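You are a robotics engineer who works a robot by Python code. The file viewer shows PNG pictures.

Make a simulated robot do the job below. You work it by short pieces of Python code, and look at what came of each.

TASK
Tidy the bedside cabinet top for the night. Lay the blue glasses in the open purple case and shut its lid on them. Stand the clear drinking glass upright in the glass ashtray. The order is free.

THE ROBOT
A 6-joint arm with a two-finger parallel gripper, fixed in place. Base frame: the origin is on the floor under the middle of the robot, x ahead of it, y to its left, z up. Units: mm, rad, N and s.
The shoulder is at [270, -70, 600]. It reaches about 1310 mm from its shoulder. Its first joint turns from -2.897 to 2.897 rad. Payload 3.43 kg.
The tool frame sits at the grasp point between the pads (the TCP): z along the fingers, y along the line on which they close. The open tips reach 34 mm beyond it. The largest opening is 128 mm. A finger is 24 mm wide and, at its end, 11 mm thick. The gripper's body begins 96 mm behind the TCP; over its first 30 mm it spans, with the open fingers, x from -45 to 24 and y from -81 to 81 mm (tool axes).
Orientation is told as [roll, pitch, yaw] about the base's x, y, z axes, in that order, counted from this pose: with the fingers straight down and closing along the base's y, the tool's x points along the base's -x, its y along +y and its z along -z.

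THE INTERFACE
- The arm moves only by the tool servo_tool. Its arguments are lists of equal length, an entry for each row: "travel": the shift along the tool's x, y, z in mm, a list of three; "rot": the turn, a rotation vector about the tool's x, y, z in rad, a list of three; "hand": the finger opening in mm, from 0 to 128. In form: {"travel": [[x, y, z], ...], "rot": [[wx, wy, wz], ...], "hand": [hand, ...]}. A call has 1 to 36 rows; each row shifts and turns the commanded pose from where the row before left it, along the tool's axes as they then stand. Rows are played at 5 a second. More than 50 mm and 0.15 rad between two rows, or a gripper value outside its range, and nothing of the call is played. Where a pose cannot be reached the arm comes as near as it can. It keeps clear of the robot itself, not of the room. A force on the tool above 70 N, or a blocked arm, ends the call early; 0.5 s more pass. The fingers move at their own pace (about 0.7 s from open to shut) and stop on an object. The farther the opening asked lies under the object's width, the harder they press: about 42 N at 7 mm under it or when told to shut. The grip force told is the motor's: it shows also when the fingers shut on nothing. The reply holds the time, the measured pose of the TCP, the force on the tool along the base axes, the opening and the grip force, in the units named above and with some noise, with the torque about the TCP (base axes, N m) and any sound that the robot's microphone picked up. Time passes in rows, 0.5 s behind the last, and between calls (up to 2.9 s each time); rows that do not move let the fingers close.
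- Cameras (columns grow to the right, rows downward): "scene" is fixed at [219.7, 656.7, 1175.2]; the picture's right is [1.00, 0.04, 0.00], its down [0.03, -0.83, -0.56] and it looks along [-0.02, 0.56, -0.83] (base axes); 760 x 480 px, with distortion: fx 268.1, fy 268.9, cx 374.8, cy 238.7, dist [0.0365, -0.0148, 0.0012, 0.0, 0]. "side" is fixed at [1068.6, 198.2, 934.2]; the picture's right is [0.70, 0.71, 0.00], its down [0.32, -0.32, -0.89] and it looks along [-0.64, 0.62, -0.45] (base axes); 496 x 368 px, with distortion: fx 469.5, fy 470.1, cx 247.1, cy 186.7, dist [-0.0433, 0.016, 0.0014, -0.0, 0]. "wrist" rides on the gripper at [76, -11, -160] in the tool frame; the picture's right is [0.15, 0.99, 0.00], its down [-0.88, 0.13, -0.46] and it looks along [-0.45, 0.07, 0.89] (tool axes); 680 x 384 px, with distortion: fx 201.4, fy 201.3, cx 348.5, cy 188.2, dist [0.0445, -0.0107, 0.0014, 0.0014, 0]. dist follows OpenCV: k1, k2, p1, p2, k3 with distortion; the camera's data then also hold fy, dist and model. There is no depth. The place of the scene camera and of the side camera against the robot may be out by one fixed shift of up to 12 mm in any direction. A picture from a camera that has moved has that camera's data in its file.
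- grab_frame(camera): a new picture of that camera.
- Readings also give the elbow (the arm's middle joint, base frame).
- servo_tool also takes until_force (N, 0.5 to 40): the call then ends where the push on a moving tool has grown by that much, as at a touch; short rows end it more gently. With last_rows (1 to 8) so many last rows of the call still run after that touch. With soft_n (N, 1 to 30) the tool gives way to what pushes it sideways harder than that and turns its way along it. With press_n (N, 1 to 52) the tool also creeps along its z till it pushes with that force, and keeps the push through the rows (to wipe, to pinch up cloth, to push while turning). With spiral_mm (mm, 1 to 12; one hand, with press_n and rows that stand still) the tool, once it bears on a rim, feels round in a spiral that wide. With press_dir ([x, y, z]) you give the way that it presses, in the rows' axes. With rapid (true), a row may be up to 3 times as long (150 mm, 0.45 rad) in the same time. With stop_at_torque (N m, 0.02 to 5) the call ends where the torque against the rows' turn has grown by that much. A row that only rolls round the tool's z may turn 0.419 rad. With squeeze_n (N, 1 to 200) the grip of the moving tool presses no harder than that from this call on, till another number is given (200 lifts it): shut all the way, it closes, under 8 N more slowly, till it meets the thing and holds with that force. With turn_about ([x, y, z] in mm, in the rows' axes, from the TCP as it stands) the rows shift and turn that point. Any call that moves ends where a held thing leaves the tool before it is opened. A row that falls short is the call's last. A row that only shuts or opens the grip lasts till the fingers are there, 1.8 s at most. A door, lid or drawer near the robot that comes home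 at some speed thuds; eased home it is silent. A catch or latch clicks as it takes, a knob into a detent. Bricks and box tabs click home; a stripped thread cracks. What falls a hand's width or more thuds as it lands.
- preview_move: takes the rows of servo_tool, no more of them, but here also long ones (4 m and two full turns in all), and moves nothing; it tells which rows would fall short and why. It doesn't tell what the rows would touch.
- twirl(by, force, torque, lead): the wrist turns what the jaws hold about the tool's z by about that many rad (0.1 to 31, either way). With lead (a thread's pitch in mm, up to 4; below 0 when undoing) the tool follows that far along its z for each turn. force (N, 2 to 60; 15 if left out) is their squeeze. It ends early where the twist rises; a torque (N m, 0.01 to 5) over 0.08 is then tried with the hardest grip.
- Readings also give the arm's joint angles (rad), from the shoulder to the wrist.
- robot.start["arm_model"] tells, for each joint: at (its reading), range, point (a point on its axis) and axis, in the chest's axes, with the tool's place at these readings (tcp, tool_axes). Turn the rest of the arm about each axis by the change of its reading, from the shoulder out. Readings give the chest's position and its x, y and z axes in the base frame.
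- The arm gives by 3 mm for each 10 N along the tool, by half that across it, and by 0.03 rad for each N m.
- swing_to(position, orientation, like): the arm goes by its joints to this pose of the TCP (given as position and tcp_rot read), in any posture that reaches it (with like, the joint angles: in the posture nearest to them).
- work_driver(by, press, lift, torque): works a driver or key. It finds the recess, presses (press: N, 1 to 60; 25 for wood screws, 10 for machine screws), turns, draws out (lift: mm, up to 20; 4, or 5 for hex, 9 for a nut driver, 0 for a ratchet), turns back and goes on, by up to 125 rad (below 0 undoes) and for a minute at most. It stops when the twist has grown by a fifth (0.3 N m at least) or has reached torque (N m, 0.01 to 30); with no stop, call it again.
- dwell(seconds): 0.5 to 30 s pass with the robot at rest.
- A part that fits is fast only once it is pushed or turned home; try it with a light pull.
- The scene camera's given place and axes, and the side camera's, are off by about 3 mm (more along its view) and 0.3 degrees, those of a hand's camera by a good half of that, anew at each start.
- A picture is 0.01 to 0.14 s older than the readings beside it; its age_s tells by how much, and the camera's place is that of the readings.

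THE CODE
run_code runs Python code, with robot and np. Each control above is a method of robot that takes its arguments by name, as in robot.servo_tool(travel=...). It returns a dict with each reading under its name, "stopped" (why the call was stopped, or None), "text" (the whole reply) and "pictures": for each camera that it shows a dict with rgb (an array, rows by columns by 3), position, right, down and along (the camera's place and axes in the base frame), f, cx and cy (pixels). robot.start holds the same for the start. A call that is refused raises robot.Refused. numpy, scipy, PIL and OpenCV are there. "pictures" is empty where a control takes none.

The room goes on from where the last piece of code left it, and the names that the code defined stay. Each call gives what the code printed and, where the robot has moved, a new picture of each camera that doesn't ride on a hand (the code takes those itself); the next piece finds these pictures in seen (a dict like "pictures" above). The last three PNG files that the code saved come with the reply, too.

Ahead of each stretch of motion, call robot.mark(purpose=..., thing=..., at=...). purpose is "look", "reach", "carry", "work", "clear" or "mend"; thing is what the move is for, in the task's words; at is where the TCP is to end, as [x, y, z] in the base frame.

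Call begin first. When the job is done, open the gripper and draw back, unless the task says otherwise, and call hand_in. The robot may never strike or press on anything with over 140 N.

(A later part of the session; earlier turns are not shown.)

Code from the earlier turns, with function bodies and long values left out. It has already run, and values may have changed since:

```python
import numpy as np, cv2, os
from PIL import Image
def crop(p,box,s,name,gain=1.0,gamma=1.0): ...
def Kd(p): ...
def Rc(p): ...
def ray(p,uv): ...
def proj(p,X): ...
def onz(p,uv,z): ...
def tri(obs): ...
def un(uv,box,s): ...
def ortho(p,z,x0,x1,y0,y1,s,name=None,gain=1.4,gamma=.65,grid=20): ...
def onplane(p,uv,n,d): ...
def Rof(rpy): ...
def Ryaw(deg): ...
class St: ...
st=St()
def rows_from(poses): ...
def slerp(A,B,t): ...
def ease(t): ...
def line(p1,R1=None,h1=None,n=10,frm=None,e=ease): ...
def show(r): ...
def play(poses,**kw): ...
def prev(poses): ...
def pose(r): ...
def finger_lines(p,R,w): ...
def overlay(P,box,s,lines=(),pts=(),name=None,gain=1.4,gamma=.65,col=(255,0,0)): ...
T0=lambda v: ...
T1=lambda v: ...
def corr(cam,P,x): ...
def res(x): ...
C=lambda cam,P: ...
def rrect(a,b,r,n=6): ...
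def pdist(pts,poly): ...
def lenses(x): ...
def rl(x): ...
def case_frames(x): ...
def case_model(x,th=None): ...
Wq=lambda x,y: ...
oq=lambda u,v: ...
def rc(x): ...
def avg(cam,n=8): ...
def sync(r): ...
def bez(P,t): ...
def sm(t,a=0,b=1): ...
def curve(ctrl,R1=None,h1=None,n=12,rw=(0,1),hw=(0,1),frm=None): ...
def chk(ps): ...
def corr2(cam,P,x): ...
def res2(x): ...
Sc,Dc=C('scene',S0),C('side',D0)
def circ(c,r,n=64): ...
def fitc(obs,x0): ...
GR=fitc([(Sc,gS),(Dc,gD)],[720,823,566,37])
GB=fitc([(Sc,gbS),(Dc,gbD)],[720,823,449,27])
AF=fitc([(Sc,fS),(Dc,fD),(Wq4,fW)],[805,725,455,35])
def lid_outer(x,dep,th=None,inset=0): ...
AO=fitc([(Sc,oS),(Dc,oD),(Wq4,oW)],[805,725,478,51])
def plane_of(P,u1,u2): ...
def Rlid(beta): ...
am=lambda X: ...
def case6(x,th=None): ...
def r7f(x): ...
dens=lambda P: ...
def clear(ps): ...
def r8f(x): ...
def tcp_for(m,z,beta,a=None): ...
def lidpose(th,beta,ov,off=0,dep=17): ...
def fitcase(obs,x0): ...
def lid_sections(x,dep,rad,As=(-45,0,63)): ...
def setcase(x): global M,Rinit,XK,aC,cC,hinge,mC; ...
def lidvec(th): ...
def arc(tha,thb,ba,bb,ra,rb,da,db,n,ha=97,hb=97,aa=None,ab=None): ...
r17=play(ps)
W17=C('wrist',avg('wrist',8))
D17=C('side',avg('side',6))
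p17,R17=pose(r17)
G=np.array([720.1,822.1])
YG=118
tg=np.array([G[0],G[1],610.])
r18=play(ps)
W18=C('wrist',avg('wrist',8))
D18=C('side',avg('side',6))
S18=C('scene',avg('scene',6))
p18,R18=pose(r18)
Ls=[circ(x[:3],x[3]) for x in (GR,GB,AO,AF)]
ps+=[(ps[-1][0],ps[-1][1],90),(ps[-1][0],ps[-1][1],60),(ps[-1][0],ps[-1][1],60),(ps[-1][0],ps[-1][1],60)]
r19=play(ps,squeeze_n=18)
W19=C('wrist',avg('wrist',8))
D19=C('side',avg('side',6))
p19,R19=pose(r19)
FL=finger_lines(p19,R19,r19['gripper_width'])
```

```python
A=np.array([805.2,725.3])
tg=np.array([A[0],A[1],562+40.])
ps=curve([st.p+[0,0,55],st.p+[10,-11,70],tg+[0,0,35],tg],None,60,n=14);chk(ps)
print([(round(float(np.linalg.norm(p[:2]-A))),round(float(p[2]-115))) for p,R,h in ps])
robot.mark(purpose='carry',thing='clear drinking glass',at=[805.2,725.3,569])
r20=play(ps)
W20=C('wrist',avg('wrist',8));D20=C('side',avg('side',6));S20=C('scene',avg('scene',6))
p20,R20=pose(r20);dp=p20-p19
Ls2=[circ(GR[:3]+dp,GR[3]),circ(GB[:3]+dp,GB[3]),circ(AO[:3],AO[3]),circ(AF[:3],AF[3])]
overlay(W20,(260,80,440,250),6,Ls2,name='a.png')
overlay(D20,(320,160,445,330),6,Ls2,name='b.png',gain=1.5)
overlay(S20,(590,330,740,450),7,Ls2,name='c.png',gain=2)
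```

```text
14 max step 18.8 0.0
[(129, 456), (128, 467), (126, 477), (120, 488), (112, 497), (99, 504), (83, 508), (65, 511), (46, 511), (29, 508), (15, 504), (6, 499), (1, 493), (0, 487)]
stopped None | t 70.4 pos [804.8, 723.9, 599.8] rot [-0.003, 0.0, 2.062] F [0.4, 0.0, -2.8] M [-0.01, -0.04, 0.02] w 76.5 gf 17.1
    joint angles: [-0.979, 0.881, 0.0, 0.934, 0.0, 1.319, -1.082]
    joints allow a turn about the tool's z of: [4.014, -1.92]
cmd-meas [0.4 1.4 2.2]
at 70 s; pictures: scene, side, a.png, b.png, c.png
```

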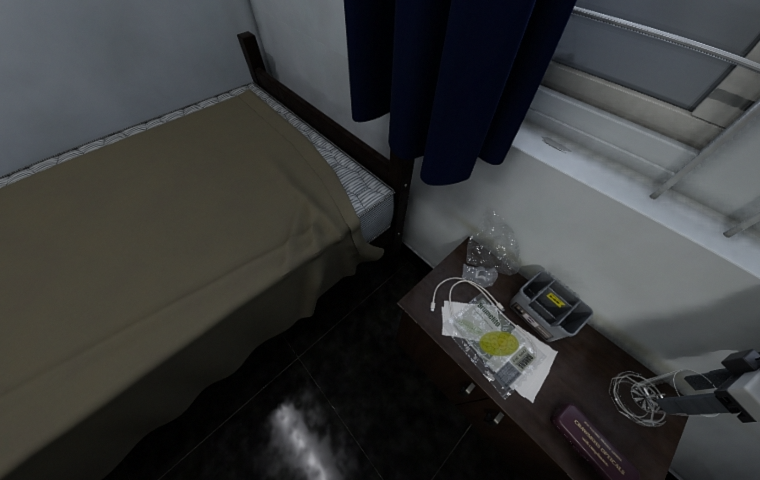

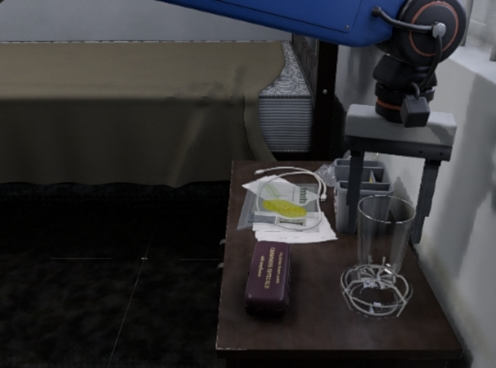

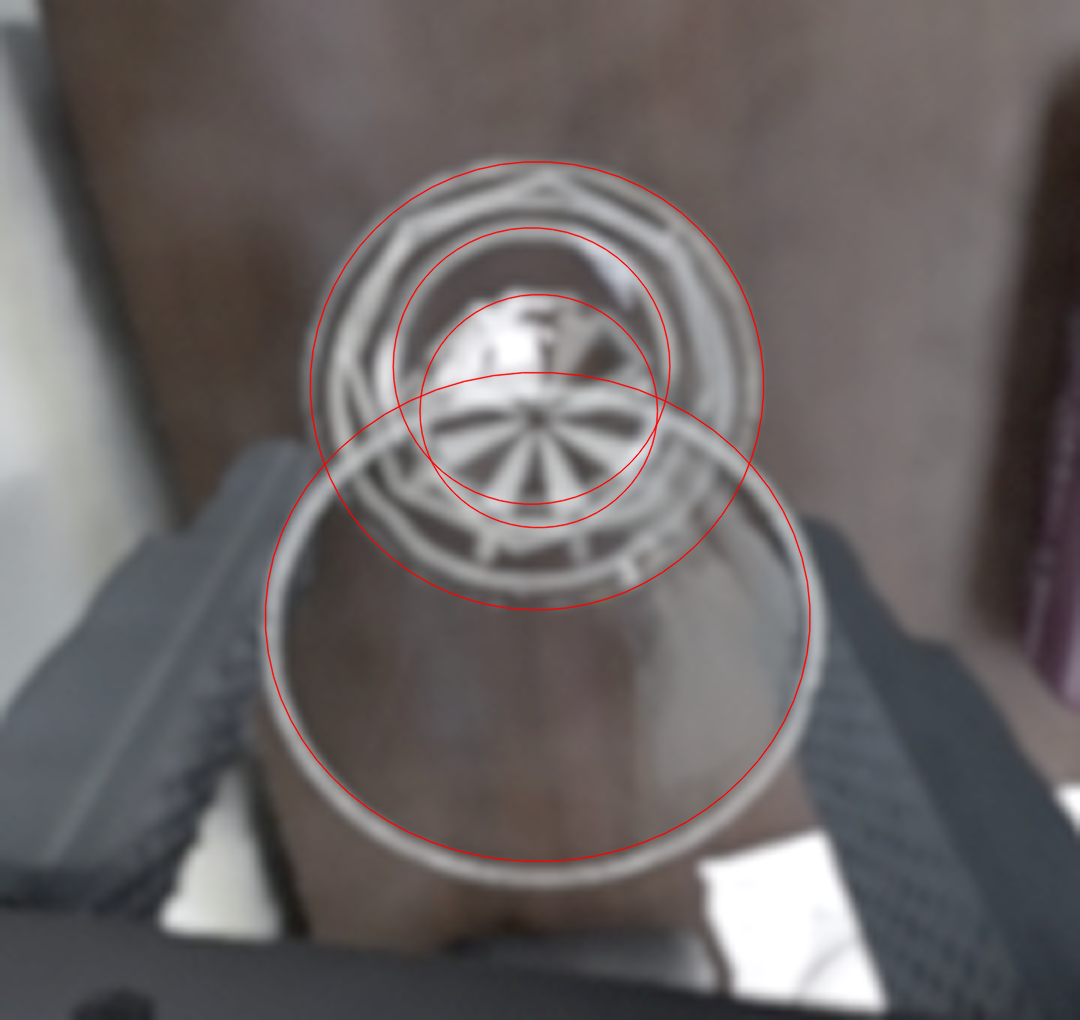

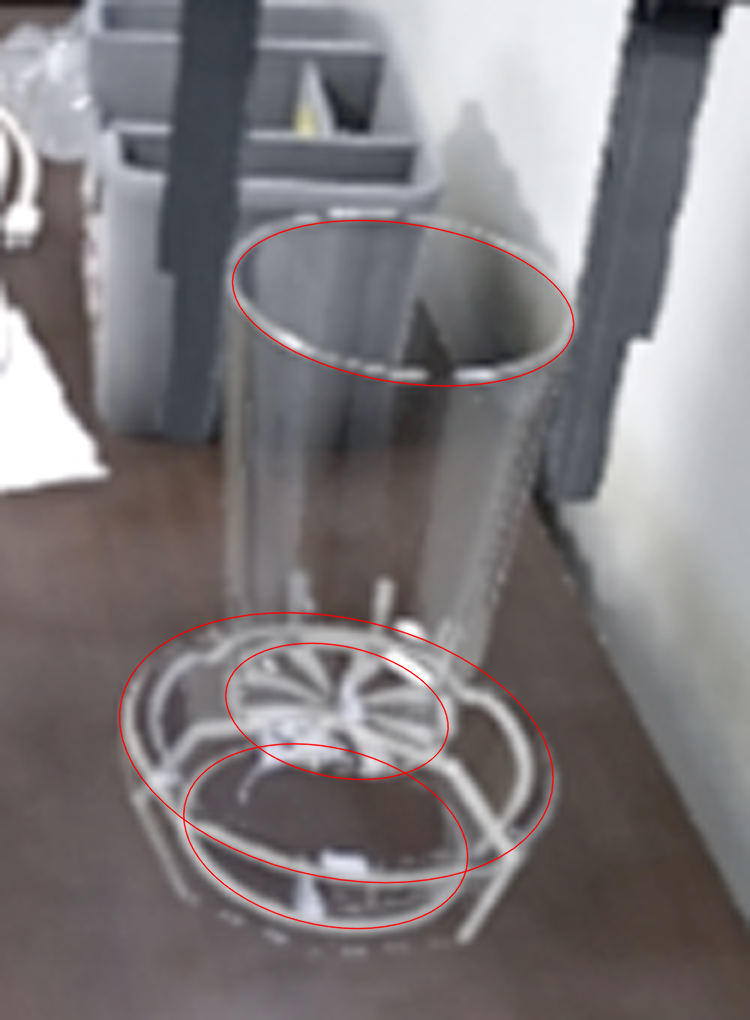

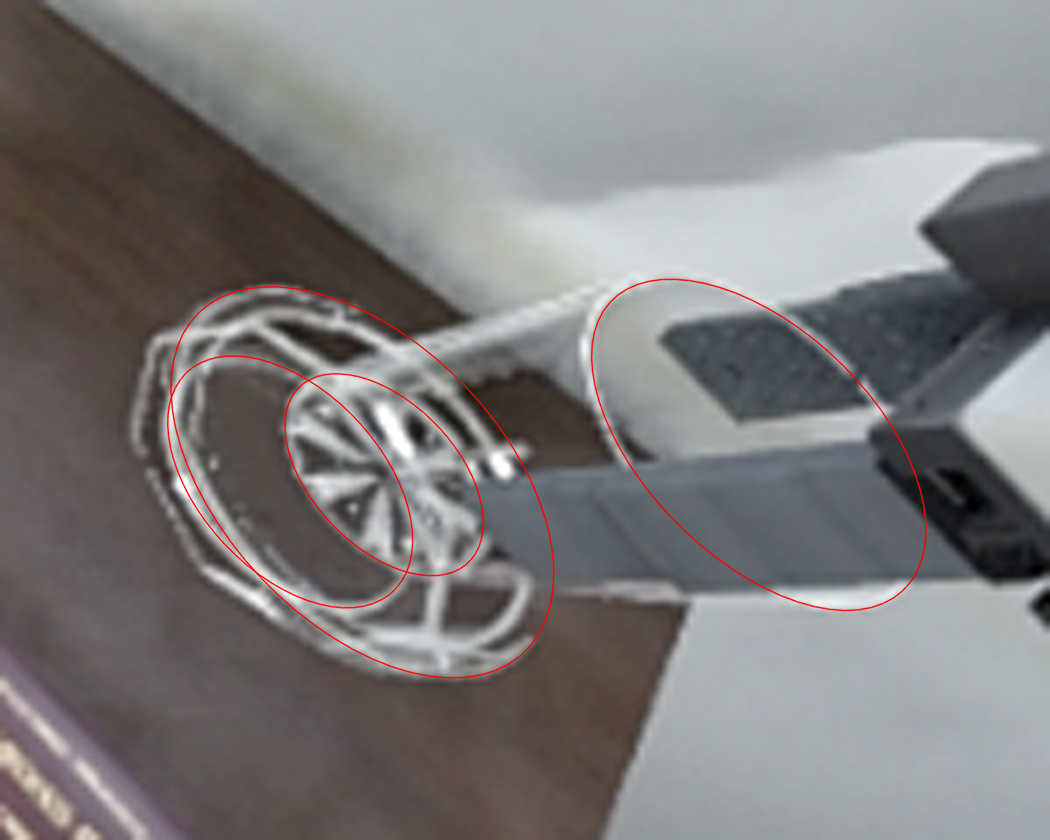

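```python
q=st.p+[0.6,0.6,0];q[2]=578
ps=line(q,None,60,n=5,e=lambda t:t);q2=q.copy();q2[2]=561
ps+=line(q2,None,60,n=9,frm=ps[-1],e=lambda t:t)
r21=play(ps,until_force=3.5)
W21=C('wrist',avg('wrist',8));D21=C('side',avg('side',6));S21=C('scene',avg('scene',6))
p21,R21=pose(r21);dp=p21-p19;print(dp)
Ls2=[circ(GR[:3]+dp,GR[3]),circ(GB[:3]+dp,GB[3]),circ(AO[:3],AO[3]),circ(AF[:3],AF[3])]
overlay(W21,(260,80,440,250),6,Ls2,name='a.png')
overlay(D21,(320,160,445,330),6,Ls2,name='b.png',gain=1.5)
```

```text
stopped stopped in row 12: the force on the tool changed by as much as was asked; the commanded pose now lies on the row's line, as far along as the tool got | t 73.4 pos [806.0, 725.1, 567.5] rot [-0.001, 0.0, 2.062] F [-0.3, 0.0, -1.9] M [-0.01, 0.07, 0.0] w 76.5 gf 17.3
    joint angles: [-0.977, 0.899, 0.0, 0.965, 0.002, 1.271, -1.084]
    joints allow a turn about the tool's z of: [4.014, -1.92]
    stopped in row 12: the force on the tool changed by as much as was asked; the commanded pose now lies on the row's line, as far along as the tool got
cmd-meas [0. 0. 0.]
[ 86.2 -97.1   5.8]
at 73 s; pictures: scene, side, a.png, b.png
```

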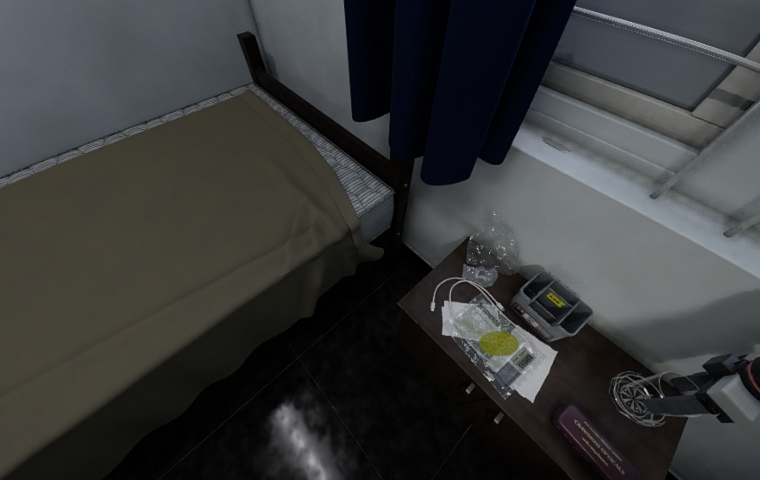

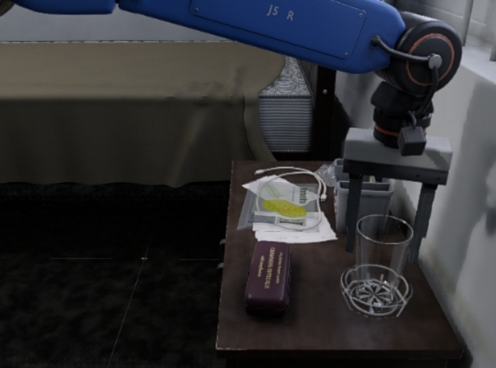

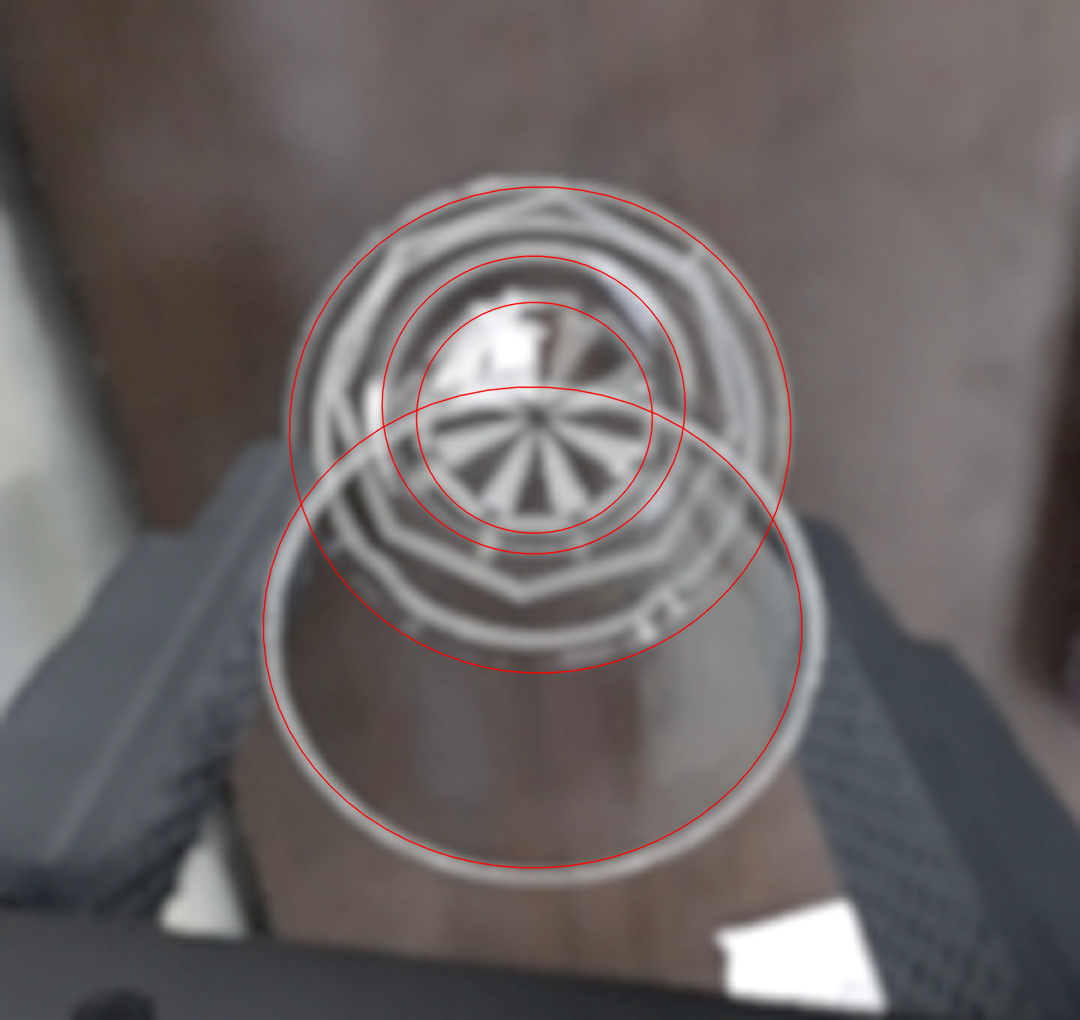

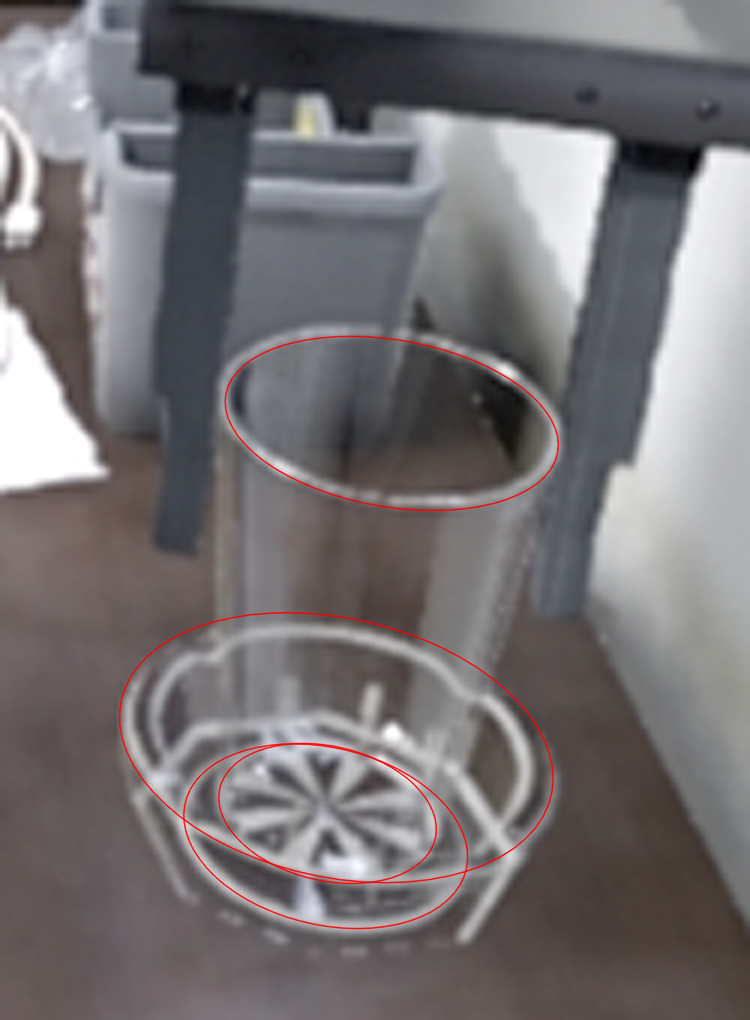

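```python
end=np.array([715,635,700.])
robot.mark(purpose='clear',thing='clear drinking glass',at=end.tolist())
rel=[(st.p.copy(),st.R,104)]*2
ps=curve([st.p+[0,0,70],st.p+[0,0,115],st.p+[-10,-10,130],end],None,104,n=14,frm=rel[-1]);chk(rel+ps)
print([(round(float(np.linalg.norm(p[:2]-st.p[:2]))),round(float(p[2]-34))) for p,R,h in ps])
r22=play(rel+ps)
W22=C('wrist',avg('wrist',8));D22=C('side',avg('side',8));S22=C('scene',avg('scene',8))
overlay(W22,(170,40,530,250),3,[],name='a.png')
a=overlay(D22,(215,130,445,350),3,Ls2[:3],gain=1.5);b=overlay(Dc,(215,130,445,350),3,[],gain=1.5);Image.fromarray(np.hstack([a,b])).save('b.png')
a=overlay(S22,(400,200,760,480),2,[],gain=1.6);b=overlay(Sc,(400,200,760,480),2,[],gain=1.6);Image.fromarray(np.hstack([a,b])).save('c.png')
```

```text
16 max step 21.2 0.0
[(0, 545), (0, 560), (0, 576), (1, 592), (3, 608), (6, 623), (12, 635), (20, 645), (32, 653), (48, 658), (67, 662), (88, 664), (110, 665), (128, 666)]
stopped None | t 77.5 pos [714.0, 634.4, 699.5] rot [-0.003, -0.002, 2.062] F [-0.3, 0.5, 0.4] M [-0.03, 0.0, -0.01] w 104.3 gf 0.1
    joint angles: [-1.009, 0.579, 0.0, 1.292, 0.0, 1.265, -1.052]
    joints allow a turn about the tool's z of: [4.014, -1.92]
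cmd-meas [1.  0.6 0.5]
at 78 s; pictures: scene, side, a.png, b.png, c.png
```

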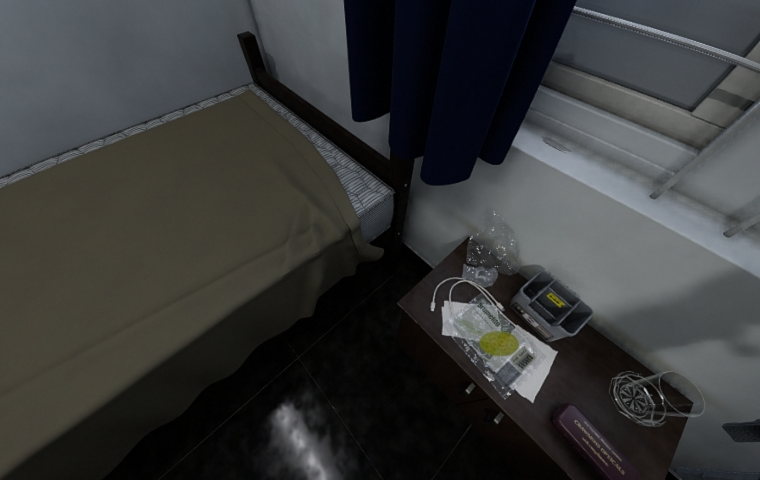

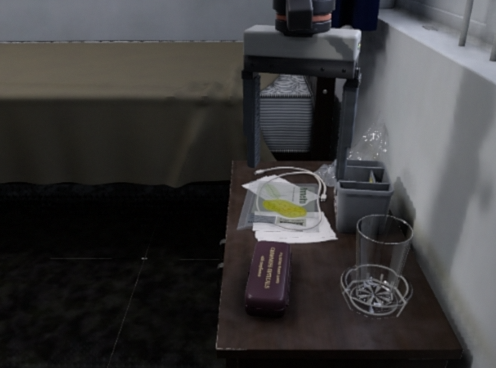

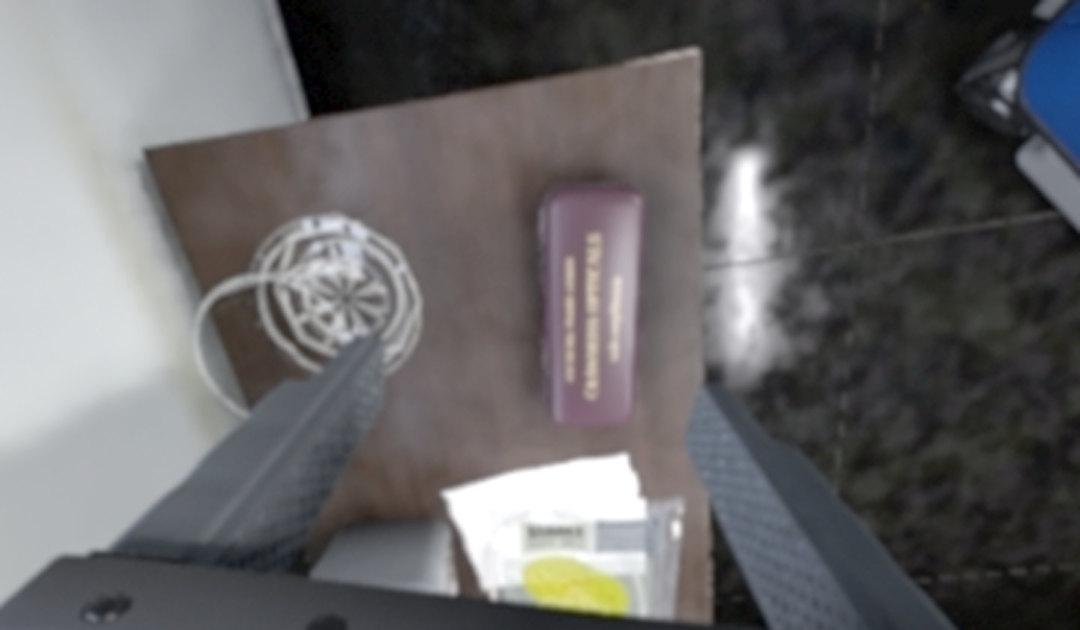

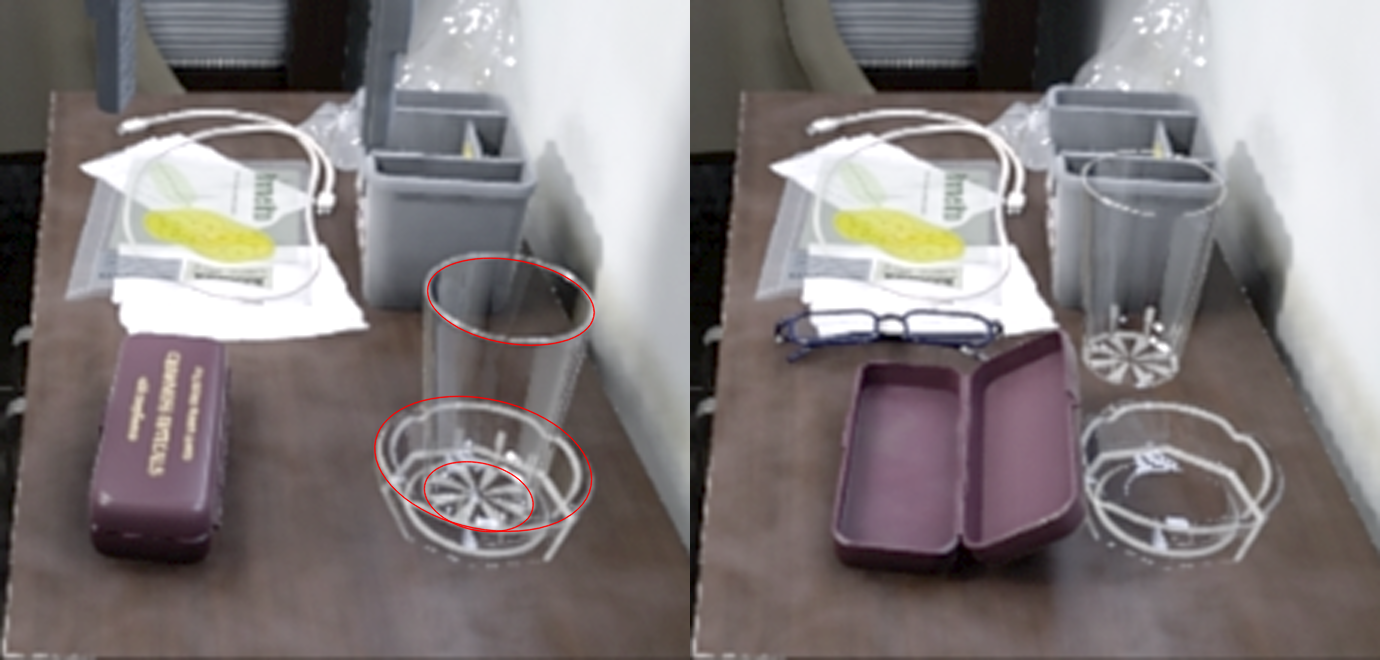

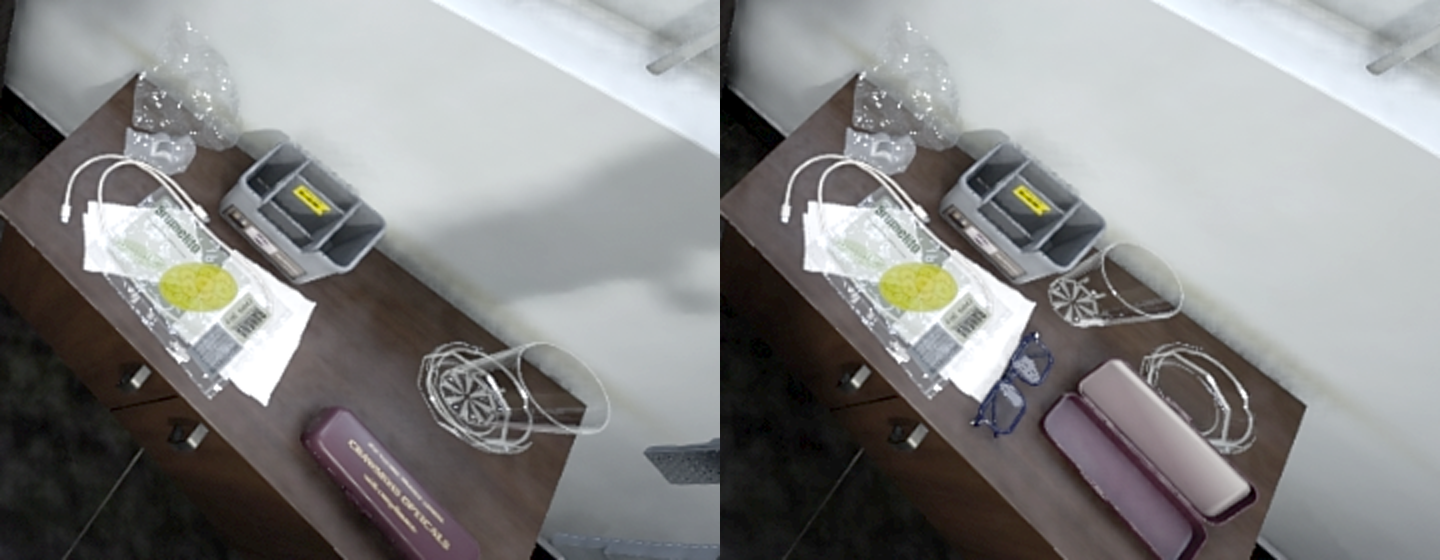

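Request:
hand_in()

```text
Handed in.
```

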